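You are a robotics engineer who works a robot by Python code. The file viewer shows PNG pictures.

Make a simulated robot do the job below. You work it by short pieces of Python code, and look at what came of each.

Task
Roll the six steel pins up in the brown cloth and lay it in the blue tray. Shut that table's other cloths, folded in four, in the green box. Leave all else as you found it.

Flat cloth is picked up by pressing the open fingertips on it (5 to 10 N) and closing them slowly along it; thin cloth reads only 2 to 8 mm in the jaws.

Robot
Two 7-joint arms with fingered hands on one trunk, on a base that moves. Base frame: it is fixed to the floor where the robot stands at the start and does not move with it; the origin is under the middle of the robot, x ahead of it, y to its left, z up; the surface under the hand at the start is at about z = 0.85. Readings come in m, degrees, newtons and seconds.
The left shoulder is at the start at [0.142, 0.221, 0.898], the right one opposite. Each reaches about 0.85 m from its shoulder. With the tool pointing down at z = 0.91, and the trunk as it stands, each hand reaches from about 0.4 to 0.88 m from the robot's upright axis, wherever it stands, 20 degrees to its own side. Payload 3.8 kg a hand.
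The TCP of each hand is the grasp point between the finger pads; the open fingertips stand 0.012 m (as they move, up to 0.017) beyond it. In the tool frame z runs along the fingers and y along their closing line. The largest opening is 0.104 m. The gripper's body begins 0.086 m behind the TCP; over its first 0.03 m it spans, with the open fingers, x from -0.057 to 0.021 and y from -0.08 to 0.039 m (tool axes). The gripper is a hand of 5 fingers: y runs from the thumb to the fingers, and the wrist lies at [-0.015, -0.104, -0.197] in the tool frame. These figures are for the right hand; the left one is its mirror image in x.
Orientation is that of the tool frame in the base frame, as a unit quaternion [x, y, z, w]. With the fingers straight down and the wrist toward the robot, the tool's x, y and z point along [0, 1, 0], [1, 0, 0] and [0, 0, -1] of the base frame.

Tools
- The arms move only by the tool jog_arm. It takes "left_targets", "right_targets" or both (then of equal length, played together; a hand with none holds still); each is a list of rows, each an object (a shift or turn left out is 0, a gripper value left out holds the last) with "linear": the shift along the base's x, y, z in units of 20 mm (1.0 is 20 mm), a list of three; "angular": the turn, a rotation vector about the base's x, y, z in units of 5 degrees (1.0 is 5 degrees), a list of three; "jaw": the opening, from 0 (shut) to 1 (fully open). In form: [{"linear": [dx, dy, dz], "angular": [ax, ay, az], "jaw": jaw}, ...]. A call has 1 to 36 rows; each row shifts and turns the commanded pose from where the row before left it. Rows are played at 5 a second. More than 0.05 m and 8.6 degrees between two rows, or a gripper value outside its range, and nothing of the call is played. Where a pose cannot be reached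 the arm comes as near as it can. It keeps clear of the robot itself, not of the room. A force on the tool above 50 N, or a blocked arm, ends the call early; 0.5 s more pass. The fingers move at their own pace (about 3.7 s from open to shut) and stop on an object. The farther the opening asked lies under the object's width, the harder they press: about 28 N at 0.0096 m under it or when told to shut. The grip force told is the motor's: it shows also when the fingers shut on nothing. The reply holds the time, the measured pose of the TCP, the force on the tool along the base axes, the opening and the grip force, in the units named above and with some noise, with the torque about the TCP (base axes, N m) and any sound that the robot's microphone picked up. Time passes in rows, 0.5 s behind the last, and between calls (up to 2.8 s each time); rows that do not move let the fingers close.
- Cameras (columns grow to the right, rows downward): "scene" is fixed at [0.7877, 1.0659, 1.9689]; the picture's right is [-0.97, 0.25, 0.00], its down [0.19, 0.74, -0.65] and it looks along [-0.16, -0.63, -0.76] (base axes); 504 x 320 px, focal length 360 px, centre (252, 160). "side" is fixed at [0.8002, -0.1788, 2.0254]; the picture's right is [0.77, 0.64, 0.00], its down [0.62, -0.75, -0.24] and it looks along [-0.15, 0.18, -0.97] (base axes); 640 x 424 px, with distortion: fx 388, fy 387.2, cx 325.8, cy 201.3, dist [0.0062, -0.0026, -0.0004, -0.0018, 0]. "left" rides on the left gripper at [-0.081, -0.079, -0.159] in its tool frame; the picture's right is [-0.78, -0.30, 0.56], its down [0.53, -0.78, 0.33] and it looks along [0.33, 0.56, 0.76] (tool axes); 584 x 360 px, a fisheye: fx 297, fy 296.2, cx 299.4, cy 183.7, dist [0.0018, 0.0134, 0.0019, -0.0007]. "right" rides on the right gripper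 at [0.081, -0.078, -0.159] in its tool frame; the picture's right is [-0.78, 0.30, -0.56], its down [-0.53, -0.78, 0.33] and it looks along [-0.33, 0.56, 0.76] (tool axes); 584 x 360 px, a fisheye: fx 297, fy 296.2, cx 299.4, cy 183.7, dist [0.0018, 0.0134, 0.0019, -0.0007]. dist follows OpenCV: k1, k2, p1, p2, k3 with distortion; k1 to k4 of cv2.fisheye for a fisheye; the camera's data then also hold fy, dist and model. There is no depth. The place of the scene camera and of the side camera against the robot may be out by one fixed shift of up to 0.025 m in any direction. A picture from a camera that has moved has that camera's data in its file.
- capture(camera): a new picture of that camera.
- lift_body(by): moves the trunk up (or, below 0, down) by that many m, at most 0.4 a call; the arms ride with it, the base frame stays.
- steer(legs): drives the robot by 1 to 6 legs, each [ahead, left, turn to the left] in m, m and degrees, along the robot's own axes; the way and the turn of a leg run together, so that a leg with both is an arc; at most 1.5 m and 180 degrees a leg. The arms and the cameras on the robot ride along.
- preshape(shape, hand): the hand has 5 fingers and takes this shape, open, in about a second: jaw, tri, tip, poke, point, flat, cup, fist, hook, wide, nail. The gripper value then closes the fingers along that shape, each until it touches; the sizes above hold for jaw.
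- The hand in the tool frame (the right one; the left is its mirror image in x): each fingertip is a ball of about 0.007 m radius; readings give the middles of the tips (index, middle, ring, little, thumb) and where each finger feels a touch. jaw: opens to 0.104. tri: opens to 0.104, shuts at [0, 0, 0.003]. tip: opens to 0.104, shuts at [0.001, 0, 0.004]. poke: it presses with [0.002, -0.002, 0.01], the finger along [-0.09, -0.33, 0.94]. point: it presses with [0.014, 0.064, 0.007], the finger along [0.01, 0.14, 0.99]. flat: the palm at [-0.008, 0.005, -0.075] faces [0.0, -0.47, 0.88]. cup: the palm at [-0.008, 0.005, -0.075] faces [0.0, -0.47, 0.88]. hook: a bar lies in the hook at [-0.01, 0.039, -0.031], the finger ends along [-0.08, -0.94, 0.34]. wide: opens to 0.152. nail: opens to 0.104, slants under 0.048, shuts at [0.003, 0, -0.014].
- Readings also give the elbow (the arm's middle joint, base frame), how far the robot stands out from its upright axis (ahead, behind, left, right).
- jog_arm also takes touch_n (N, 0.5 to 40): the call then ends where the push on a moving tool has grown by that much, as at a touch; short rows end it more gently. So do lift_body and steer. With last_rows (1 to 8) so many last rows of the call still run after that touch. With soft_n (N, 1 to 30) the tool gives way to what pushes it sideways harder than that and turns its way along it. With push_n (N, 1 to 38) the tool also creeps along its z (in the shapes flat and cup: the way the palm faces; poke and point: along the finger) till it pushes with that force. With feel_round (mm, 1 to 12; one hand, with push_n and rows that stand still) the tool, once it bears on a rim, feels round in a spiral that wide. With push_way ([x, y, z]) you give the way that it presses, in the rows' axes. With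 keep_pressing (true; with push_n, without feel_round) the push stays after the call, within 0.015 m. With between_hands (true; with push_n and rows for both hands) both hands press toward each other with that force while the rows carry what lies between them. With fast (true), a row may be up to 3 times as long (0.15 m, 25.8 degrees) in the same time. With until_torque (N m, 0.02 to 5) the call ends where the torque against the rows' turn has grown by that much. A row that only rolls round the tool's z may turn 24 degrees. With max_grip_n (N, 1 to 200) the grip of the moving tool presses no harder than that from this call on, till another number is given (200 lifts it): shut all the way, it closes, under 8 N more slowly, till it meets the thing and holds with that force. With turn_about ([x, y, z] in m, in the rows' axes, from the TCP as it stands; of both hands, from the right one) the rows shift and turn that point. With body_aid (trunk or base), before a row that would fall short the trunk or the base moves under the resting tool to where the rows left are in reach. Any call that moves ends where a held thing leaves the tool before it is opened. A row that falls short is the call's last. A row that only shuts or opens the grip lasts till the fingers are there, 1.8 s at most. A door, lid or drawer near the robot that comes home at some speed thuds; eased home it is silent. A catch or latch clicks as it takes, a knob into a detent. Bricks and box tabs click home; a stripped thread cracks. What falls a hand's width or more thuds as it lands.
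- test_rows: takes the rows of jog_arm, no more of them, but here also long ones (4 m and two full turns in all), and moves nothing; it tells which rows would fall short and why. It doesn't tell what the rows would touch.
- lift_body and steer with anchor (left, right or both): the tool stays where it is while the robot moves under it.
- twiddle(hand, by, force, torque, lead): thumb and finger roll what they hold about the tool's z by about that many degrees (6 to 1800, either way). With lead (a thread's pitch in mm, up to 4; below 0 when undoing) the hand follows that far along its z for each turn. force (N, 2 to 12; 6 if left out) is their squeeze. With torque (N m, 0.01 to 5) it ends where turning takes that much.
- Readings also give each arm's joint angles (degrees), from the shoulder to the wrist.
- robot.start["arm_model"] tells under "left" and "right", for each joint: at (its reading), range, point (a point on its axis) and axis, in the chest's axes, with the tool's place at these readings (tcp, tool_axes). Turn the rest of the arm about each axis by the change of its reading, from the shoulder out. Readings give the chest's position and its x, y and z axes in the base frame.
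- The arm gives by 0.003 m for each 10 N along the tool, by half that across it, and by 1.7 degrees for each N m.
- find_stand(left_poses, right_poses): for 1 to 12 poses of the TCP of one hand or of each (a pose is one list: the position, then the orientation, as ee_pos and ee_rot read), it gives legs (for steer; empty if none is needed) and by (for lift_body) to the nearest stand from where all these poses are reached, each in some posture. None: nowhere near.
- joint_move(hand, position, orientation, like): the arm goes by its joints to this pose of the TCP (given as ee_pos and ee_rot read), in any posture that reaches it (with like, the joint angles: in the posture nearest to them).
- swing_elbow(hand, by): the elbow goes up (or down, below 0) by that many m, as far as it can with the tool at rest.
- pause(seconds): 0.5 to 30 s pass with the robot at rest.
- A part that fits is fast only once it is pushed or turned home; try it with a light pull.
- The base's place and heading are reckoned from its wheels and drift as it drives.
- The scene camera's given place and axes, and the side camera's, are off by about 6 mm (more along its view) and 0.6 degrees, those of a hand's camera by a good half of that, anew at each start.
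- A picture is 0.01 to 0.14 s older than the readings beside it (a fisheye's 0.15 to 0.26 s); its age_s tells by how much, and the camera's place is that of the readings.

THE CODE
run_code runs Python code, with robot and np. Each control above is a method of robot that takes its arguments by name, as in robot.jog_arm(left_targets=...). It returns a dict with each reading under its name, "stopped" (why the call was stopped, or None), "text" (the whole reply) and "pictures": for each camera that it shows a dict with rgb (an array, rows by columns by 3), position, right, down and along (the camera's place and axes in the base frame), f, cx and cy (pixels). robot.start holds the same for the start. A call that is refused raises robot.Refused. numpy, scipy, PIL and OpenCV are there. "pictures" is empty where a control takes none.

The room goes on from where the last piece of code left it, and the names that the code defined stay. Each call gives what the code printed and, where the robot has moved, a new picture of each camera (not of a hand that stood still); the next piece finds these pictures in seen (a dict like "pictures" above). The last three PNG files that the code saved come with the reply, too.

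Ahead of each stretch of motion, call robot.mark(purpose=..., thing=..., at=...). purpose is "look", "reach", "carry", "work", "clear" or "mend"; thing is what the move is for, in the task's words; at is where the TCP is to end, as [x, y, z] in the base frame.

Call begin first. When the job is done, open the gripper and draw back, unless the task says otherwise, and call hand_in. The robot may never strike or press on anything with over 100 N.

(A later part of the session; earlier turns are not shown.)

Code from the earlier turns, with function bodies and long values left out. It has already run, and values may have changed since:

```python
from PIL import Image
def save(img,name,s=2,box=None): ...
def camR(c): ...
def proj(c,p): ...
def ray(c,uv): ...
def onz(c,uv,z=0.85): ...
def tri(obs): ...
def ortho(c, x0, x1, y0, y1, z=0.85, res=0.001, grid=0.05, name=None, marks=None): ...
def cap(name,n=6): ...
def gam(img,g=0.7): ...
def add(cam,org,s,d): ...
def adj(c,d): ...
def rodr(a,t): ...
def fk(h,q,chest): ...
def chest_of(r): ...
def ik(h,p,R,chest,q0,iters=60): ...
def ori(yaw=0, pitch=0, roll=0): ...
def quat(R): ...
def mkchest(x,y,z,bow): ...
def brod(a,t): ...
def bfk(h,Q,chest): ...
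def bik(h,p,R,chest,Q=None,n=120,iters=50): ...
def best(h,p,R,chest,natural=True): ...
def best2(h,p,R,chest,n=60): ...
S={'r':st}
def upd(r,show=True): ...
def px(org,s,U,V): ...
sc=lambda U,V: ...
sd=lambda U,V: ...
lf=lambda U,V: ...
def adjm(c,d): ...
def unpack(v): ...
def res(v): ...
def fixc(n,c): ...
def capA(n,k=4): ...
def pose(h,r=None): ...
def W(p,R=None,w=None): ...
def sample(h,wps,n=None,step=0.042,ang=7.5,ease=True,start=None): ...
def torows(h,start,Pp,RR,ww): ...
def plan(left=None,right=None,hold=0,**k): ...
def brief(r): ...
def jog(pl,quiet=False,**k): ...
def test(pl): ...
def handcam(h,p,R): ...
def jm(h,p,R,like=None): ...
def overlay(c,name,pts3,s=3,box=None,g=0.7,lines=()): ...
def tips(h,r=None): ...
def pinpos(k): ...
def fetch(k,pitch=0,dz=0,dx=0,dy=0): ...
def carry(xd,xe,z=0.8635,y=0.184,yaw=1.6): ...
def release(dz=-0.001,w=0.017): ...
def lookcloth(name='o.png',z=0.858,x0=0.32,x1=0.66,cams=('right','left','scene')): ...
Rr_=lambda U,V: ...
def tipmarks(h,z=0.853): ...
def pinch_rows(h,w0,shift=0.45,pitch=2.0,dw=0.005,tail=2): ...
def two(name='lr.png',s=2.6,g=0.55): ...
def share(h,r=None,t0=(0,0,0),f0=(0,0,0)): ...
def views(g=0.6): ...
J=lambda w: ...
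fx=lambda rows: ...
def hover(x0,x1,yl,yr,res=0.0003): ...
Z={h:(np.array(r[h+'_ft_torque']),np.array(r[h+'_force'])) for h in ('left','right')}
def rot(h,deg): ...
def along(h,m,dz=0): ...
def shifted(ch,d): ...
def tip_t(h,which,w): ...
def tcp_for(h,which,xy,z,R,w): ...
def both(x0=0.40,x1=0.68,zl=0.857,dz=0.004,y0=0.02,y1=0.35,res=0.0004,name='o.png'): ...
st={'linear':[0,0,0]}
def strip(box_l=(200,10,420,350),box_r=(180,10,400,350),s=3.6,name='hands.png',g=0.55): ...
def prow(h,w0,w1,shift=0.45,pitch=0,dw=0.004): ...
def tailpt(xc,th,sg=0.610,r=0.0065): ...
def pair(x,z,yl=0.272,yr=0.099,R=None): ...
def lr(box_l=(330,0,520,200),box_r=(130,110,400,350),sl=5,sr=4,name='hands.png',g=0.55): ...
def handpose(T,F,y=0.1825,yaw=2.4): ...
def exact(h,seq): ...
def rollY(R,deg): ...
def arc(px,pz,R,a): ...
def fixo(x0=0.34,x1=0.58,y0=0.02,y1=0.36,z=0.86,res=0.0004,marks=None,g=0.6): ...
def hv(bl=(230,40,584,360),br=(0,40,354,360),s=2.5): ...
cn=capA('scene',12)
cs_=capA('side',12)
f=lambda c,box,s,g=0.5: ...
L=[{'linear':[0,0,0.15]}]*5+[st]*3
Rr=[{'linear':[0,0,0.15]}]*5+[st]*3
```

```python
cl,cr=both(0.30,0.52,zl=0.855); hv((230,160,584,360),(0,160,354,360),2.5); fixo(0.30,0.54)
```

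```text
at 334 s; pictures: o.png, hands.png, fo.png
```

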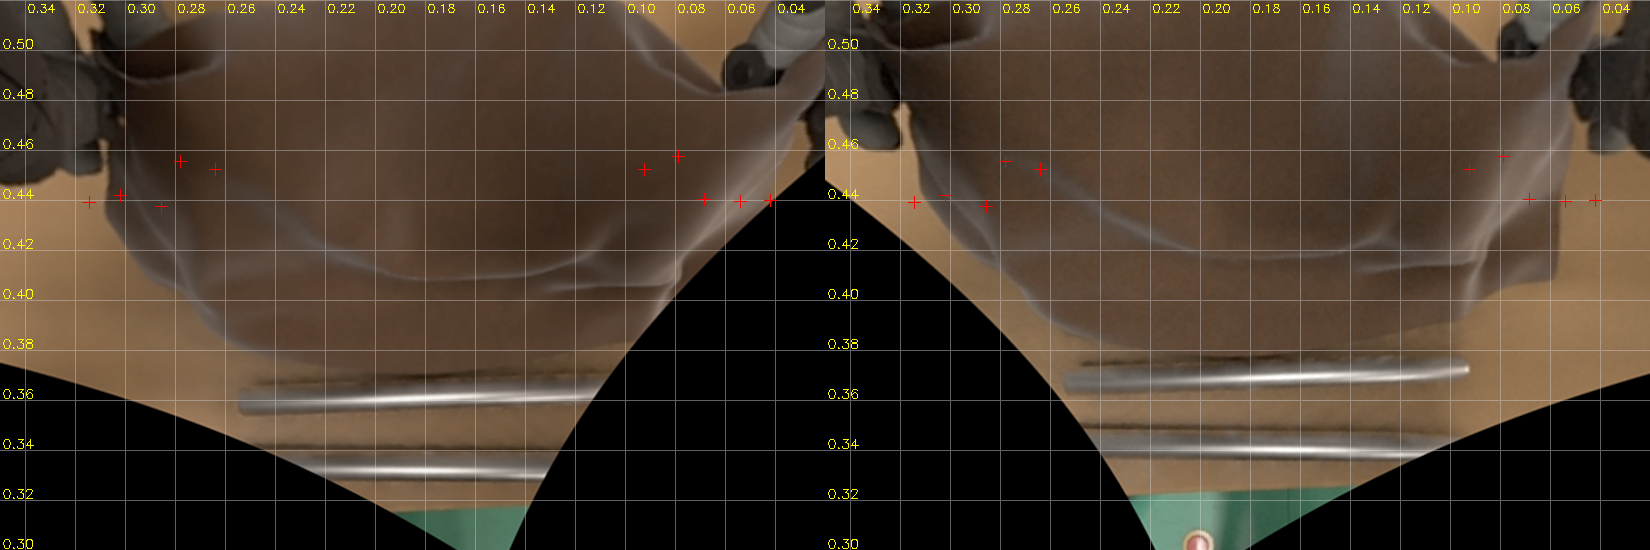

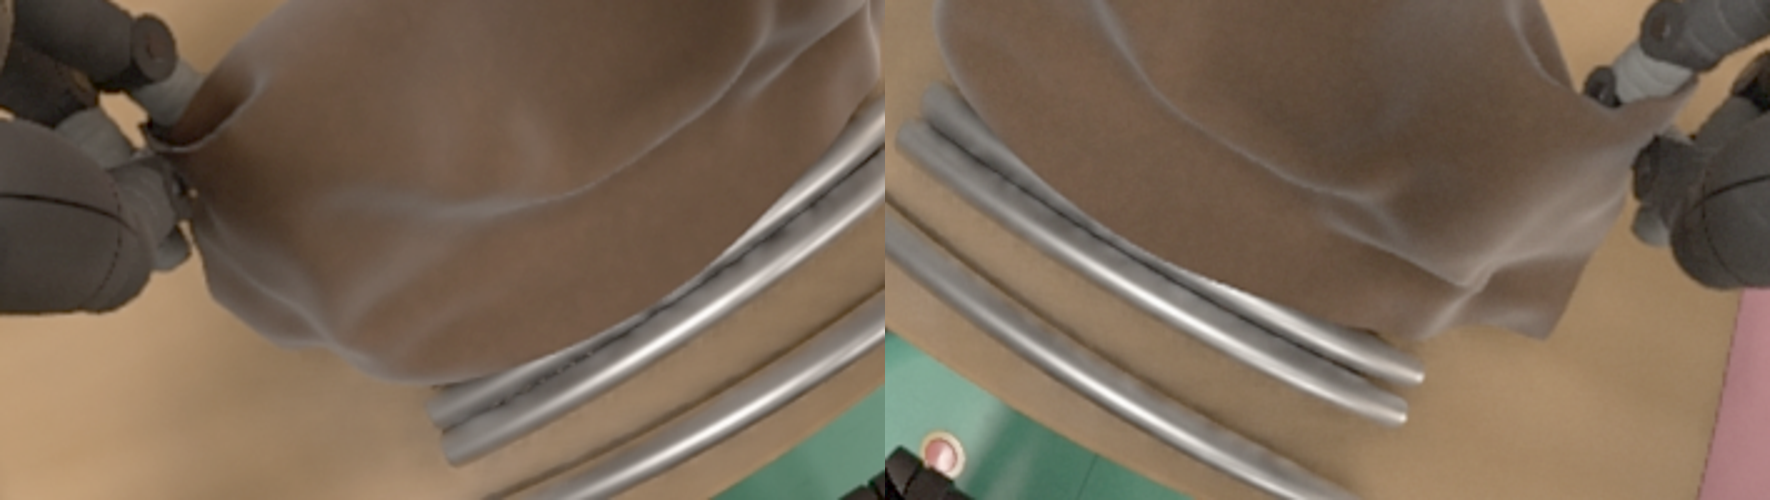

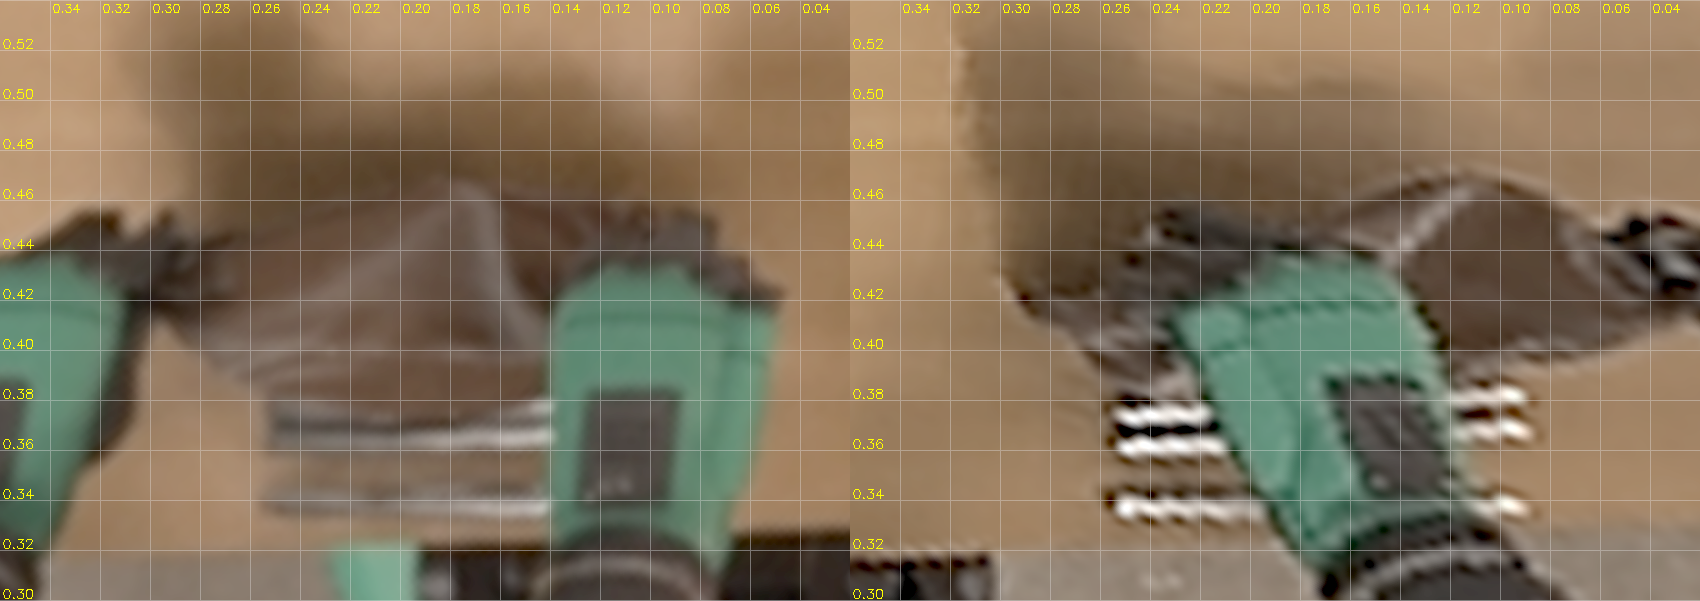

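```python
cl,cr=both(0.30,0.52,zl=0.855); hv((230,160,584,360),(0,160,354,360),2.5); fixo(0.30,0.54)
```

```text
at 334 s; pictures: o.png, hands.png, fo.png
```

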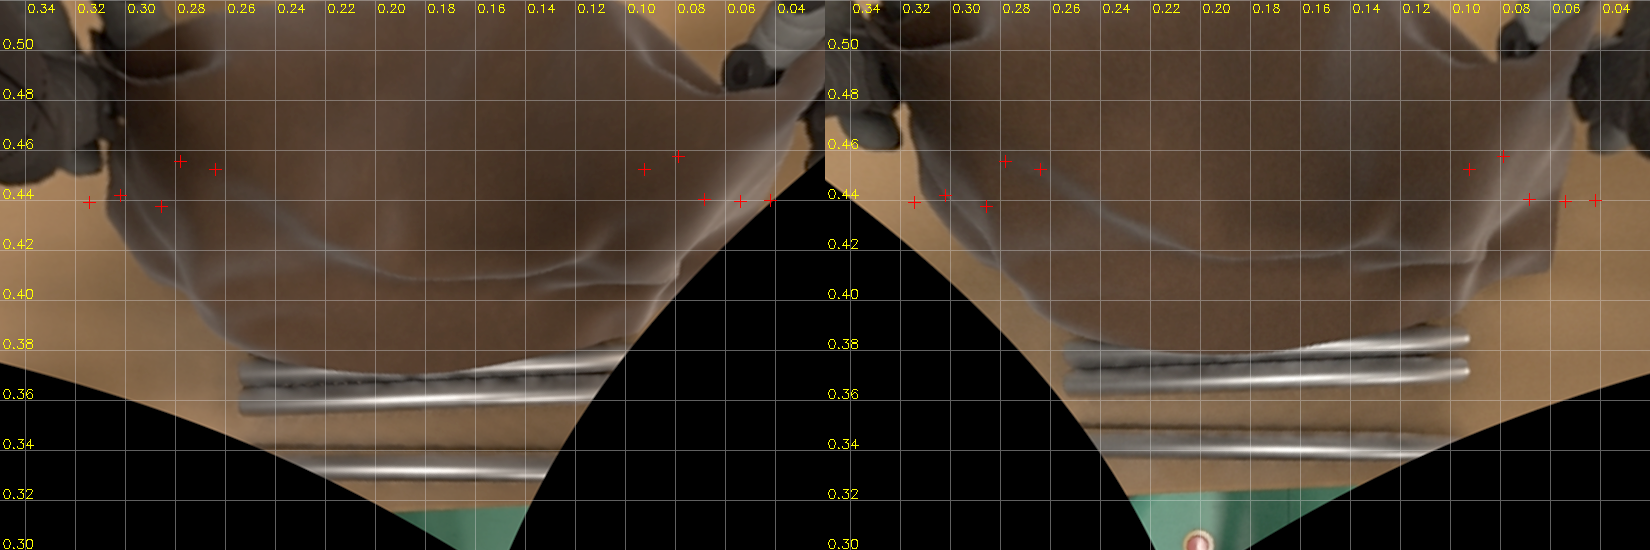

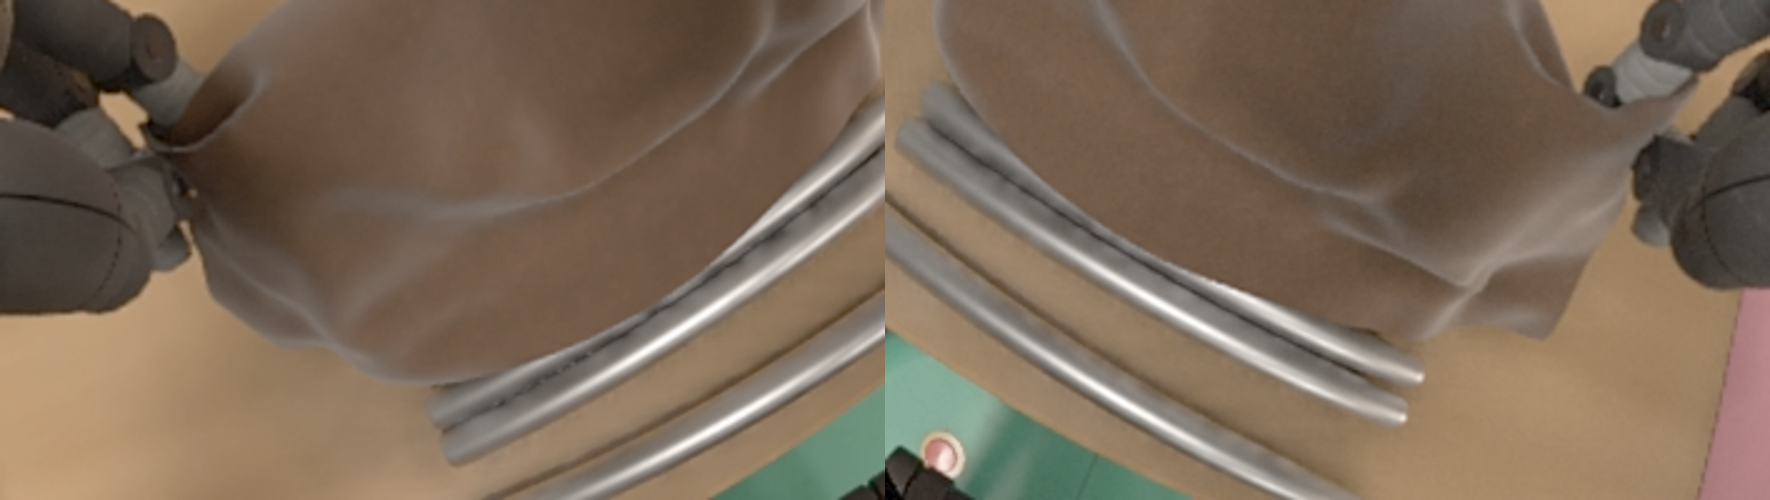

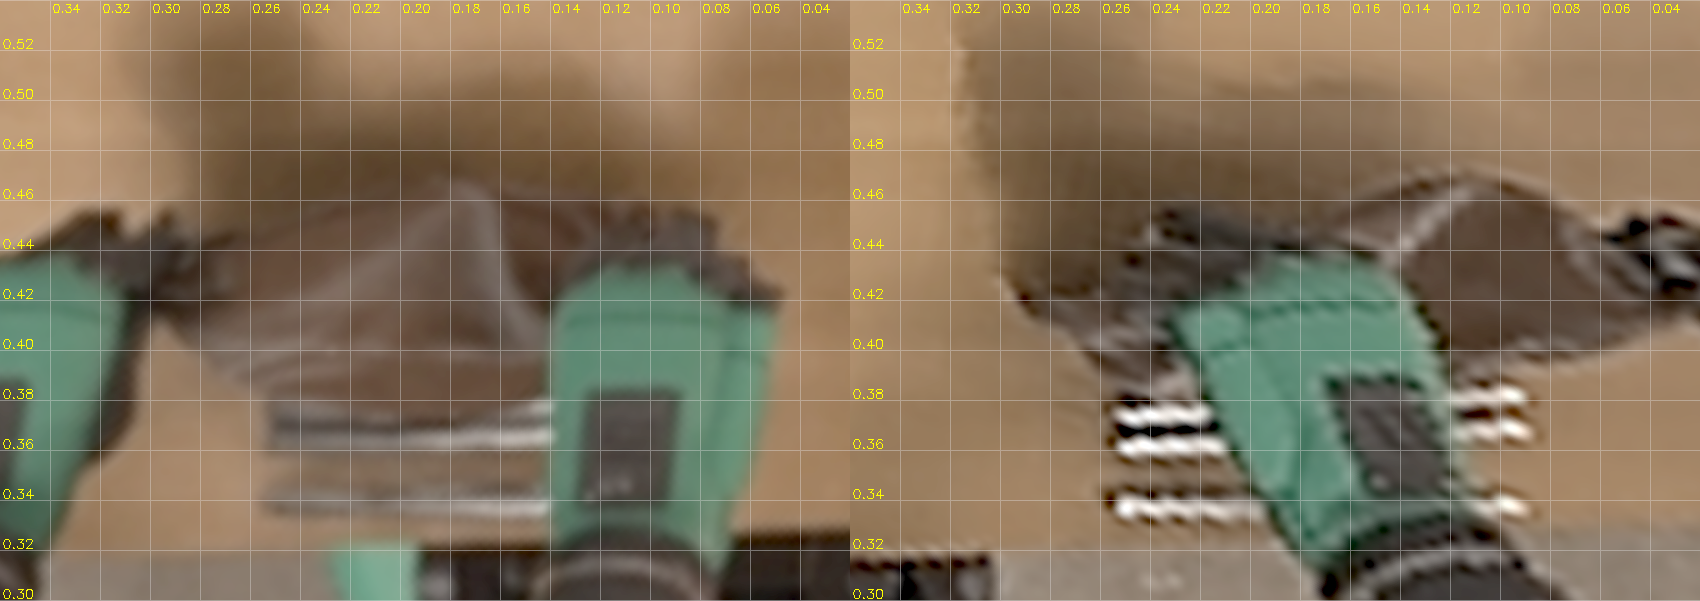

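```python
r=robot.pause(seconds=0.5); S['r']=r; brief(r); print(Z)
```

```text
t=334.3 stopped=None
 left pos [0.4454 0.2768 0.91  ] F [0.3, -0.8, -0.9] w 0.0000 g 28.5 q [ 13  28 -37 129   3 -90  45] el [0.14 0.52 0.99]
 right pos [0.4448 0.0796 0.9131] F [0.5, 0.4, -0.9] w 0.0013 g 27.9 q [ 17  34 -41 129   7 -89  50] el [ 0.15 -0.19  1.01]
  | left_mean force: [0.24, -0.79, -0.69]
  | right_mean force: [0.47, 0.49, -0.87]
{'left': (array([0.03, 0.03, 0.01]), array([ 0.1, -0.1,  0.2])), 'right': (array([-0.05,  0.06, -0.02]), array([0.2, 0.2, 0.2]))}
at 334 s; pictures: scene, side
```

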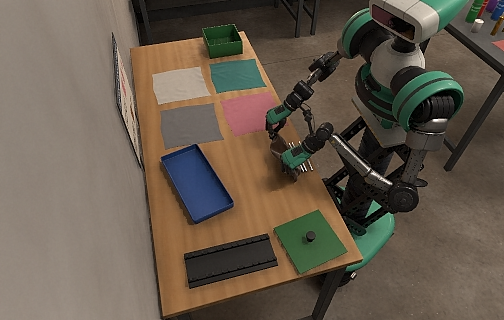

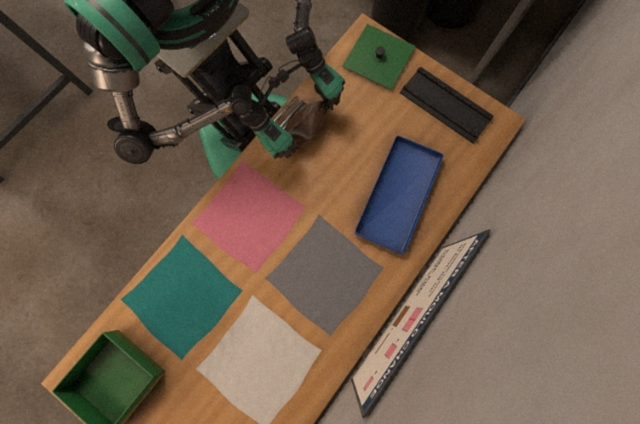

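```python
robot.mark(purpose='mend',thing='brown cloth set down after pins rolled out',at=[0.482,0.075,0.87])
pl=plan(left=[W([0.456,0.277,0.903]),W([0.471,0.279,0.888]),W([0.482,0.281,0.870])],right=[W([0.456,0.079,0.906]),W([0.471,0.077,0.891]),W([0.482,0.075,0.873])],step=0.007,hold=2)
jog(pl); hv()
```

```text
t=336.8 stopped=None
 left pos [0.4818 0.281  0.8706] F [-0.3, -0.8, 0.4] w 0.0000 g 28.2 q [ 14  26 -37 118   4 -82  44] el [0.15 0.52 0.99]
 right pos [0.4814 0.075  0.8733] F [0.3, 0.2, 0.2] w 0.0013 g 28.2 q [ 18  32 -41 119   7 -81  48] el [ 0.16 -0.18  1.  ]
  | left_mean force: [-0.52, -0.9, 0.33]
  | right_mean force: [0.41, 0.33, 0.29]
  | left joints allow a turn about the tool's z of: [230.0, -70.0]
  | right joints allow a turn about the tool's z of: [80.0, -230.0]
at 337 s; pictures: scene, right, left, side, hands.png
```

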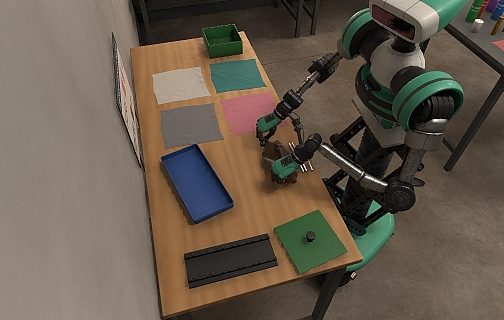

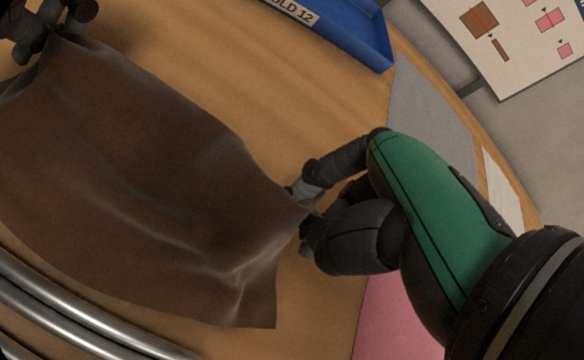

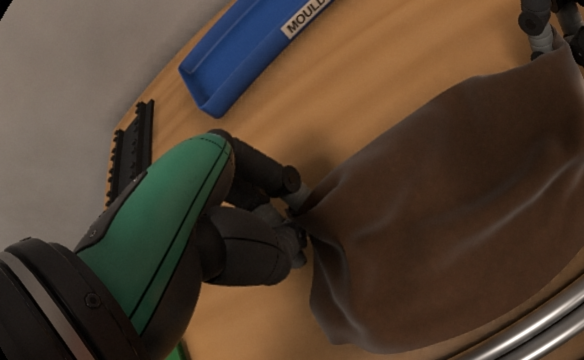

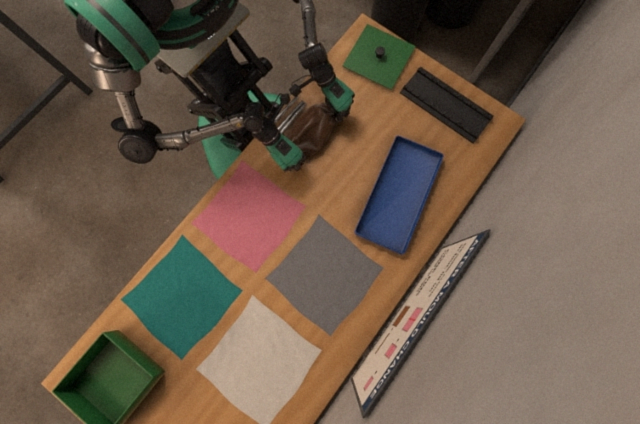

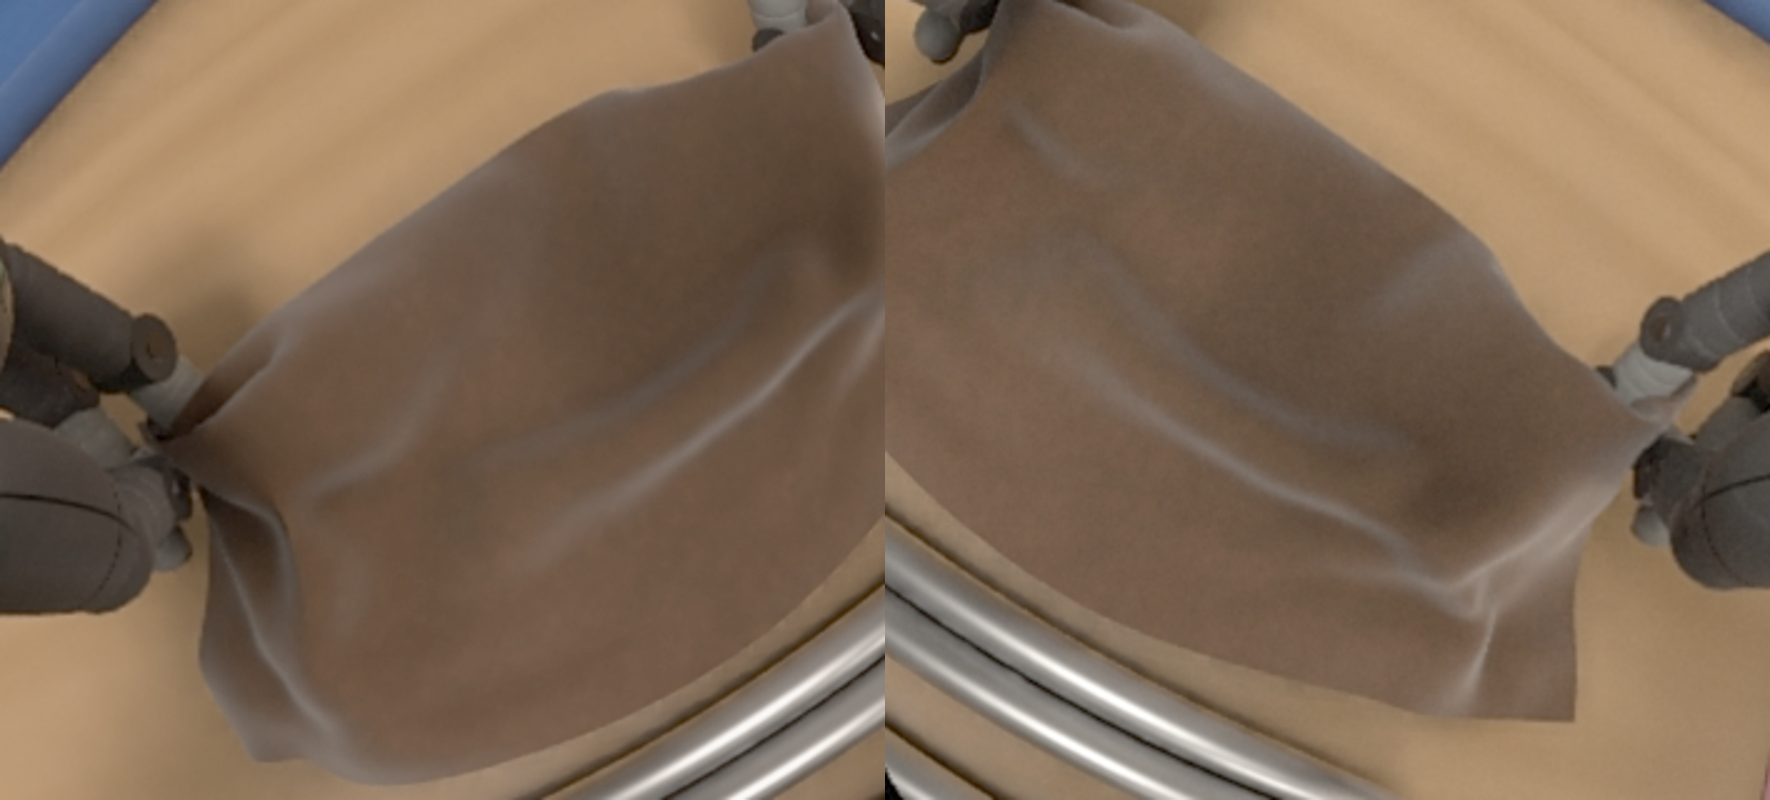

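```python
robot.mark(purpose='clear',thing='brown cloth',at=[0.46,0.06,0.93])
L=[{'linear':[0,0.03,0],'jaw':J(w)} for w in (0.006,0.012,0.018,0.024,0.030,0.036,0.04)]
Rr=[{'linear':[0,-0.03,0],'jaw':J(w)} for w in (0.006,0.012,0.018,0.024,0.030,0.036,0.04)]
L+=[{'linear':[0,0.3,0.3]},{'linear':[-0.1,0.3,0.7]},{'linear':[-0.3,0.1,0.9]},{'linear':[-0.4,0,0.7]}]
Rr+=[{'linear':[0,-0.3,0.3]},{'linear':[-0.1,-0.3,0.7]},{'linear':[-0.3,-0.1,0.9]},{'linear':[-0.4,0,0.7]}]
jog(dict(left_targets=L,right_targets=Rr),max_grip_n=15); hv(); both(0.32,0.56,zl=0.853)
```

```text
t=341.4 stopped=None
 left pos [0.4654 0.2997 0.9225] F [0.3, -0.2, 0.6] w 0.0409 g 0.0 q [ 15  30 -33 127   8 -90  43] el [0.15 0.54 1.  ]
 right pos [0.4656 0.0567 0.924 ] F [0.4, -0.1, 0.0] w 0.0390 g 0.1 q [ 19  36 -37 128  12 -88  48] el [ 0.16 -0.2   1.02]
  | left joints allow a turn about the tool's z of: [230.0, -60.0]
  | right joints allow a turn about the tool's z of: [40.0, -230.0]
at 341 s; pictures: scene, right, left, side, hands.png, o.png
```

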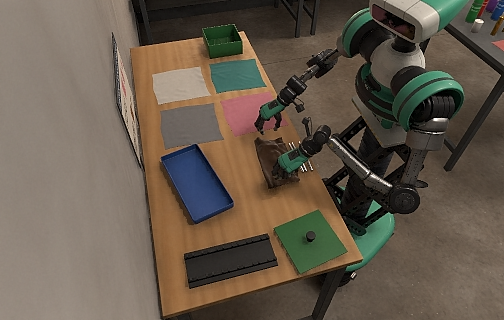

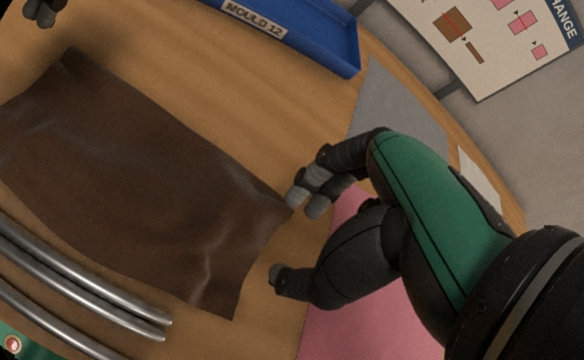

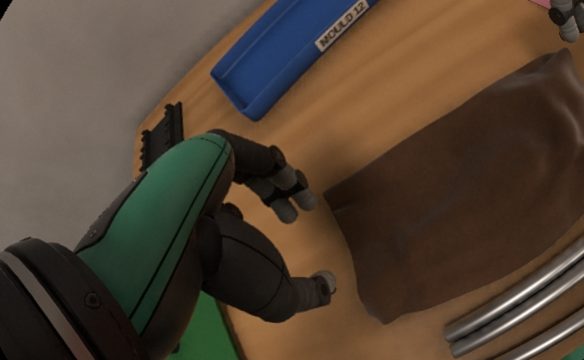

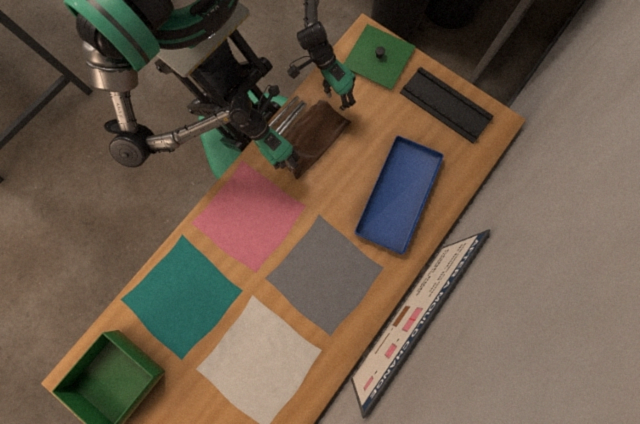

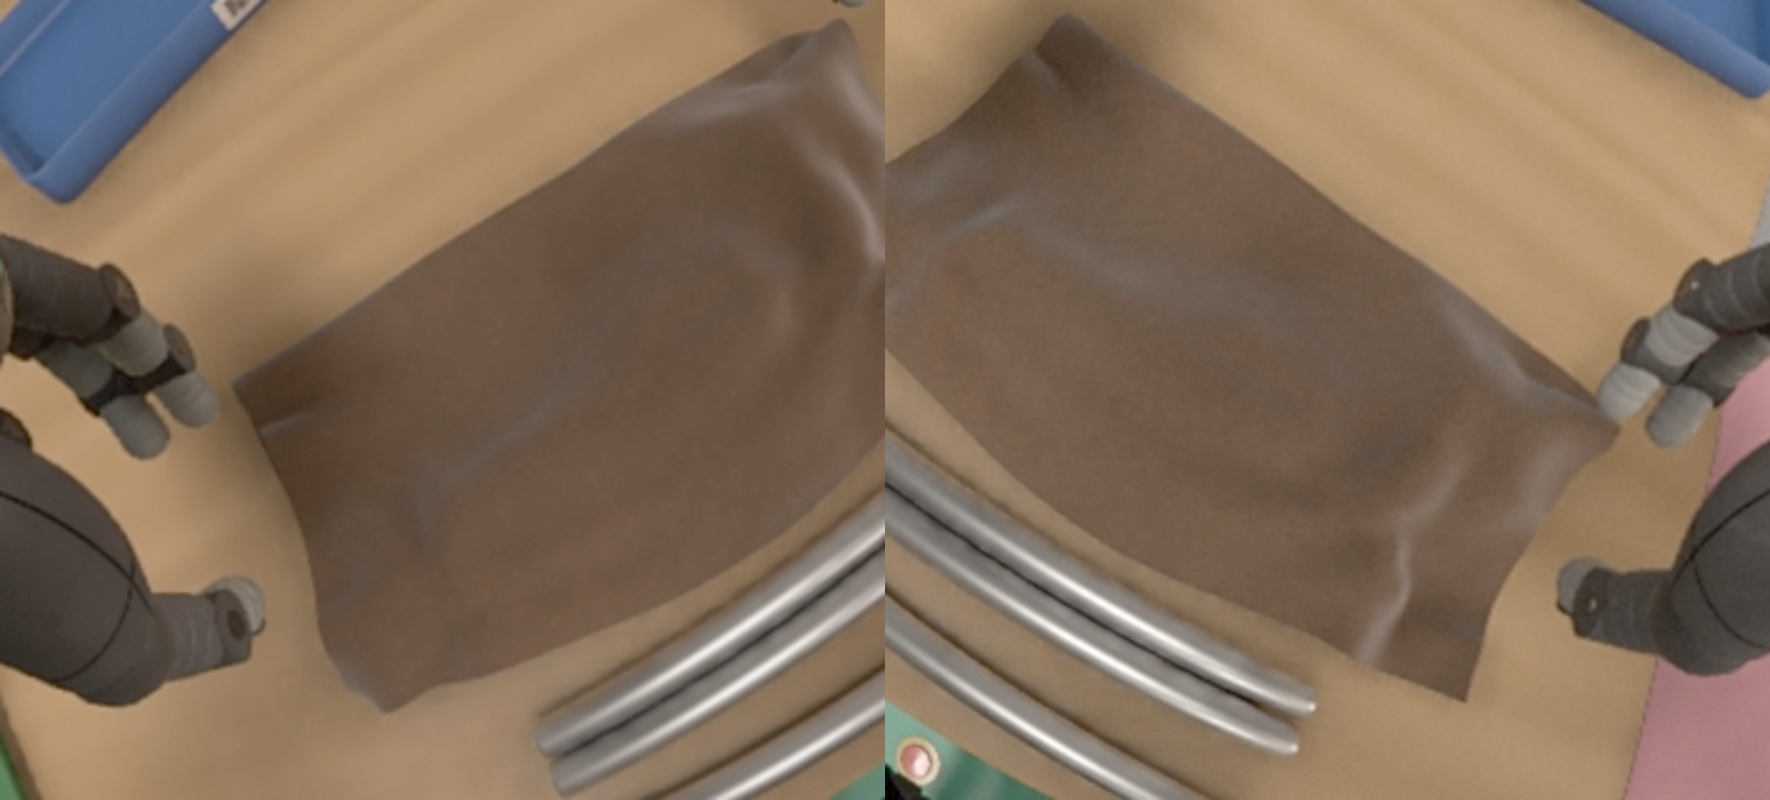

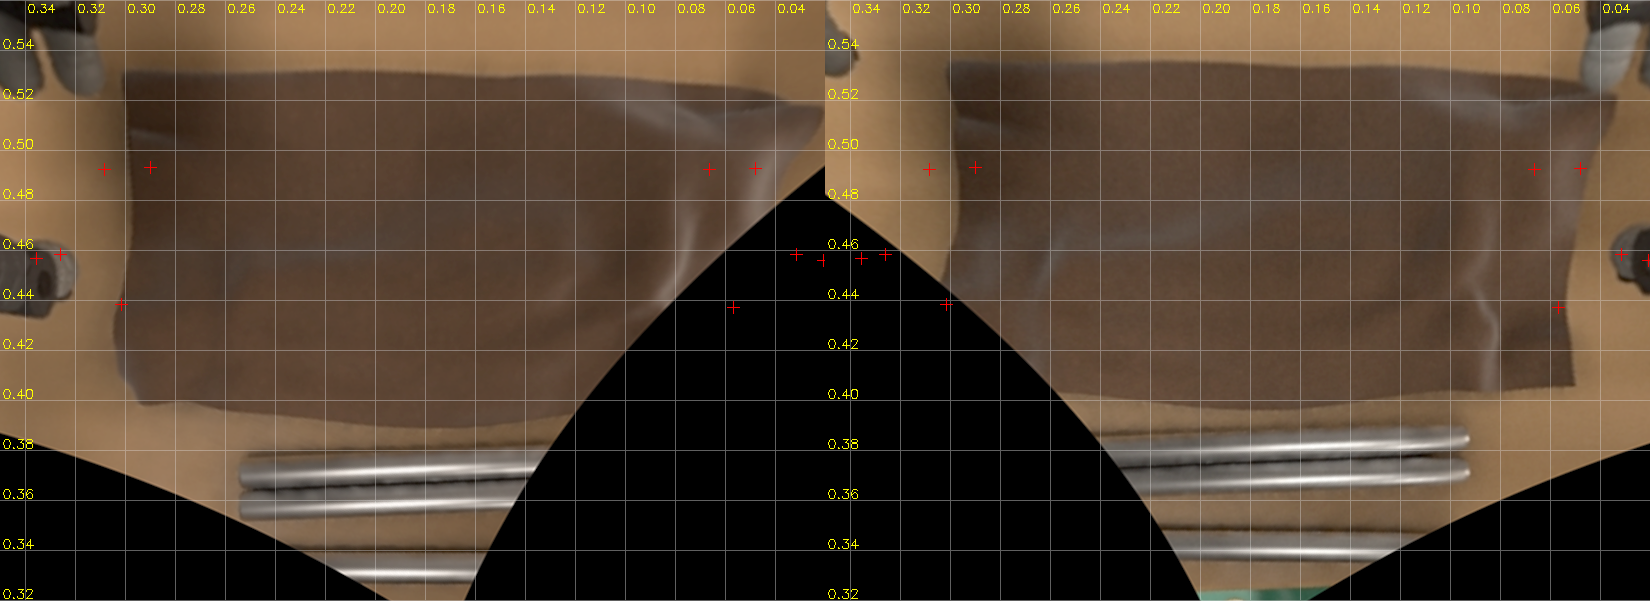

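```python
robot.mark(purpose='mend',thing='top layer of the brown cloth, to open it out',at=[0.406,0.264,0.861])
pl=plan(left=[W([0.435,0.285,0.915],ori(-48,0.8)),W([0.406,0.264,0.888],ori(-94,0.8))],right=[W([0.44,0.072,0.917],ori(46,0.8)),W([0.413,0.088,0.891],ori(92,0.8))],step=0.02,ang=7.5)
jog(pl); cl,cr=both(0.34,0.50,zl=0.851,res=0.00035); print(tips('left')[[0,1,4]],tips('right')[[0,1,4]]); hv((150,40,504,360),(80,40,434,360))
```

```text
t=344.9 stopped=None
 left pos [0.4059 0.2633 0.8866] F [0.4, -0.4, 0.5] w 0.0409 g 0.0 q [ 26  42 -40 112  76 -75 -50] el [0.18 0.58 1.05]
 right pos [0.4134 0.0881 0.892 ] F [0.2, 0.2, 0.3] w 0.0390 g 0.1 q [ 30  46 -44 112  80 -72 -49] el [ 0.19 -0.24  1.06]
  | left joints allow a turn about the tool's z of: [160.0, -150.0]
  | right joints allow a turn about the tool's z of: [150.0, -160.0]
[[0.394  0.2364 0.8831]
 [0.4126 0.2356 0.8829]
 [0.408  0.2908 0.8833]] [[0.4028 0.1145 0.8884]
 [0.4212 0.1155 0.888 ]
 [0.414  0.0596 0.8884]]
at 345 s; pictures: scene, right, left, side, o.png, hands.png
```

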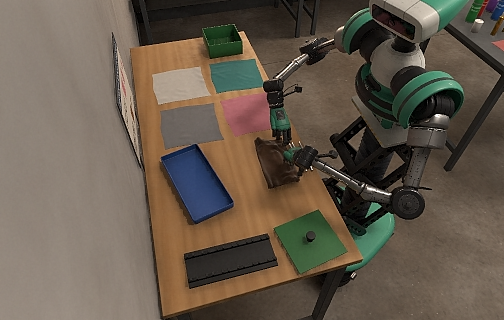

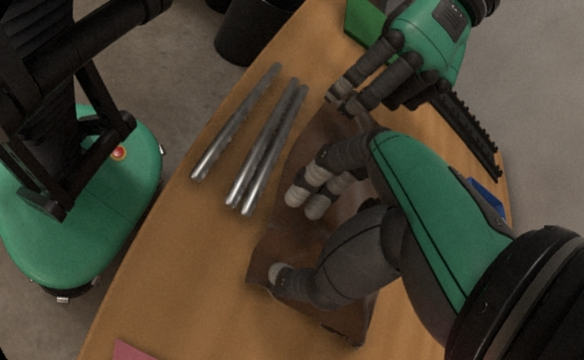

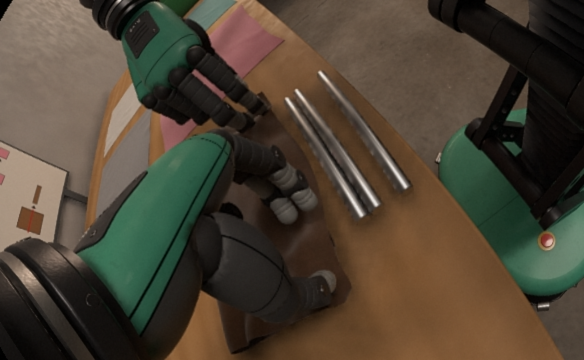

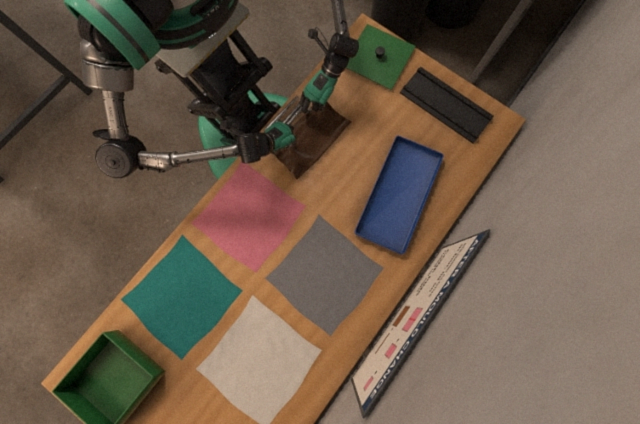

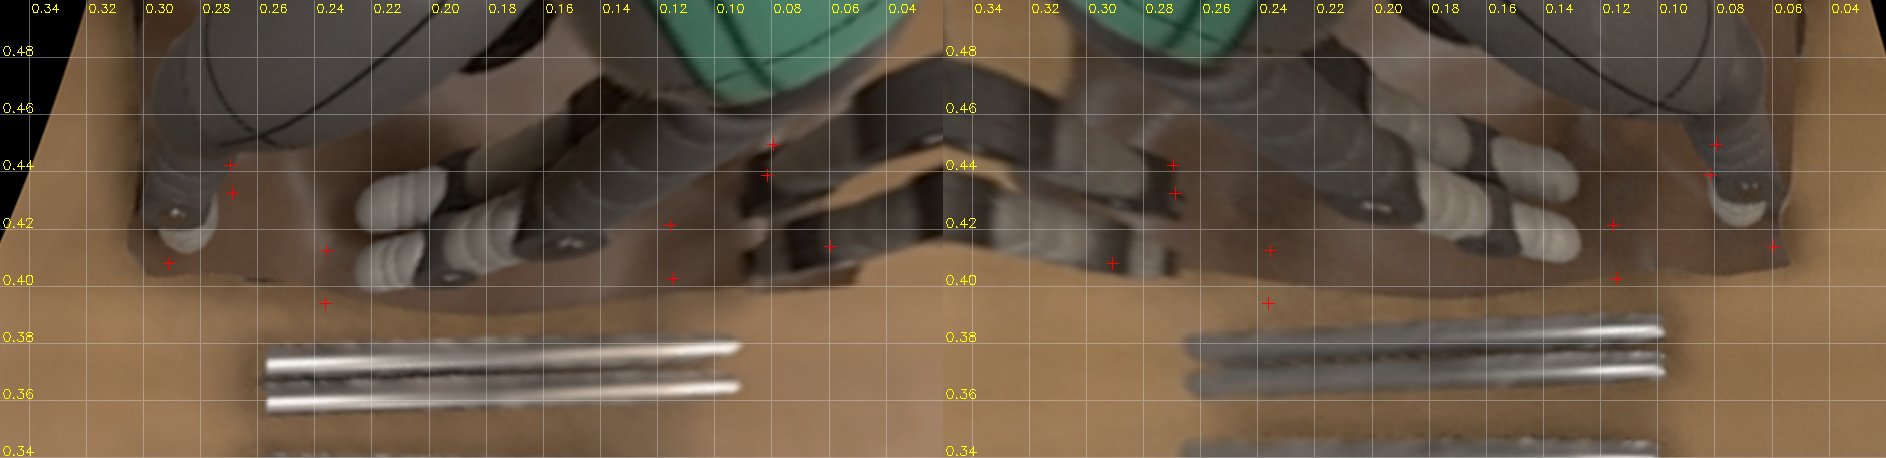

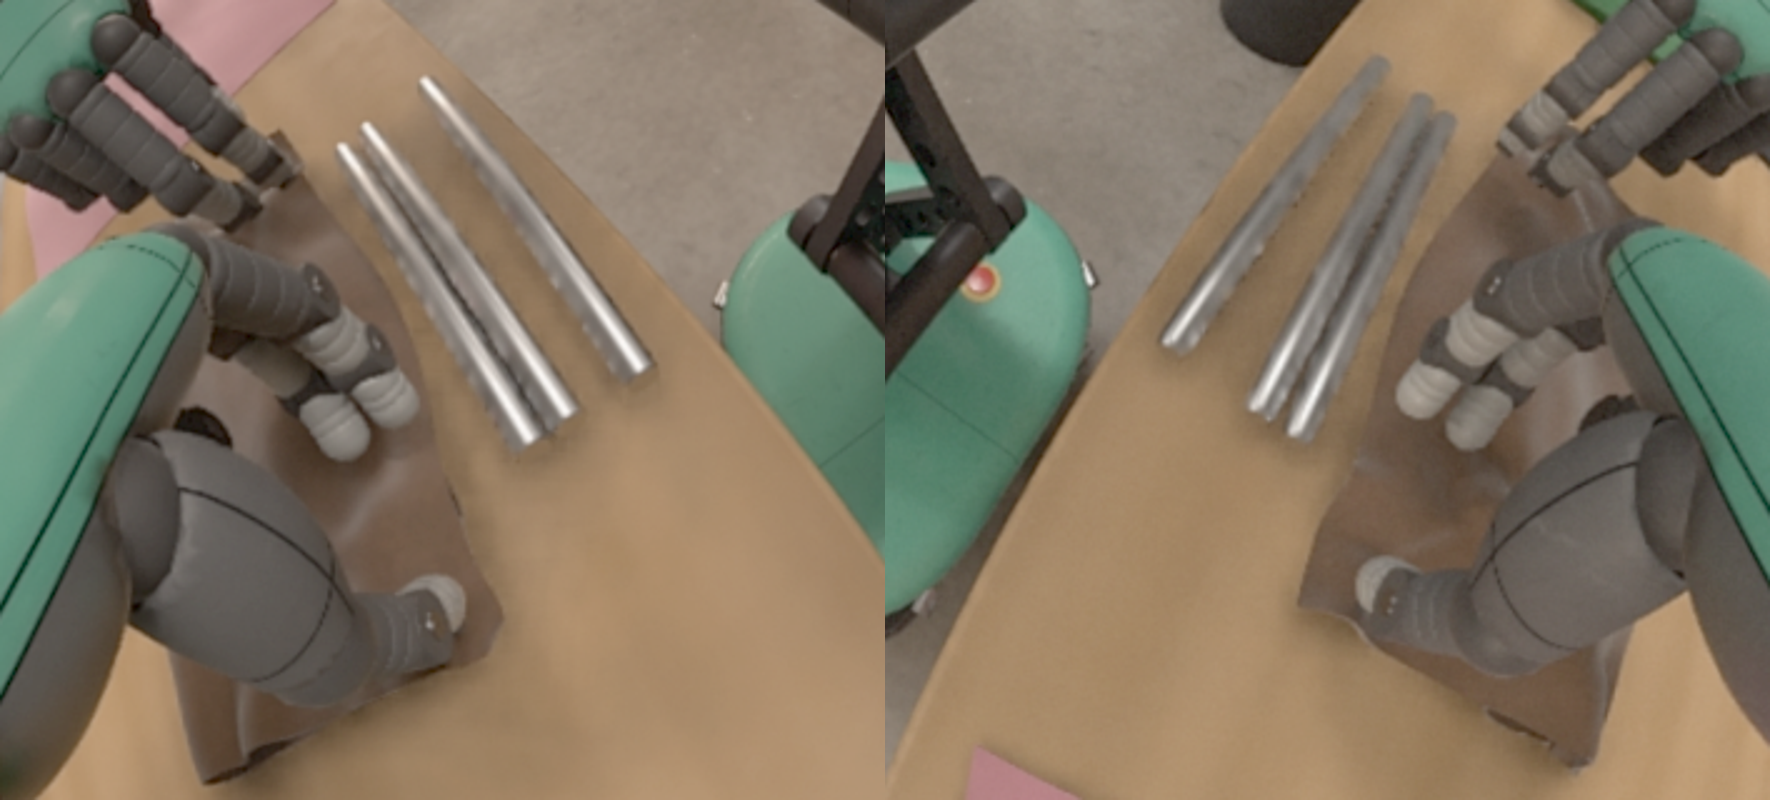

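```python
for h in ('left','right'): Z[h]=(np.array(S['r'][h+'_ft_torque']),np.array(S['r'][h+'_force']))
pl=plan(left=[W([0.410,0.264,0.872]),W([0.410,0.264,0.8625])],right=[W([0.414,0.091,0.876]),W([0.414,0.091,0.8665])],step=0.010)
jog(pl,quiet=True)
jog(dict(left_targets=[st]*3,right_targets=[st]*3),push_n=9)
for h in ('left','right'): share(h,t0=Z[h][0],f0=Z[h][1])
hv((150,40,504,360),(80,40,434,360))
```

```text
t=347.6 stopped=None
 left pos [0.4102 0.2635 0.8701] F [-0.8, 1.5, 9.6] w 0.0400 g 0.1 q [ 26  41 -40 109  76 -73 -53] el [0.18 0.58 1.04]
 right pos [0.4136 0.0911 0.8654] F [-0.4, -0.9, 8.5] w 0.0402 g 0.0 q [ 29  45 -45 109  78 -69 -52] el [ 0.18 -0.23  1.06]
  | left_mean force: [-0.58, 0.52, 10.76]
  | left_touch: [-, [0.0121, 0.0252, 0.0125], -, -, -]
  | right_mean force: [-0.11, -0.5, 6.66]
  | left joints allow a turn about the tool's z of: [160.0, -160.0]
  | right joints allow a turn about the tool's z of: [160.0, -160.0]
left F [-1.   0.9 10.3] centre of push x 0.0203 y 0.0334 thumb share -0.11 tips z [ 0.0038  0.0041 -0.0556  0.003 ] y [ 0.0277  0.0267 -0.0276]
right F [-0.3 -0.7  6.4] centre of push x 0.0016 y 0.0051 thumb share 0.39 tips z [ 0.0039  0.0031 -0.056   0.0033] y [ 0.0267  0.0262 -0.0285]
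at 348 s; pictures: scene, right, left, side, hands.png
```

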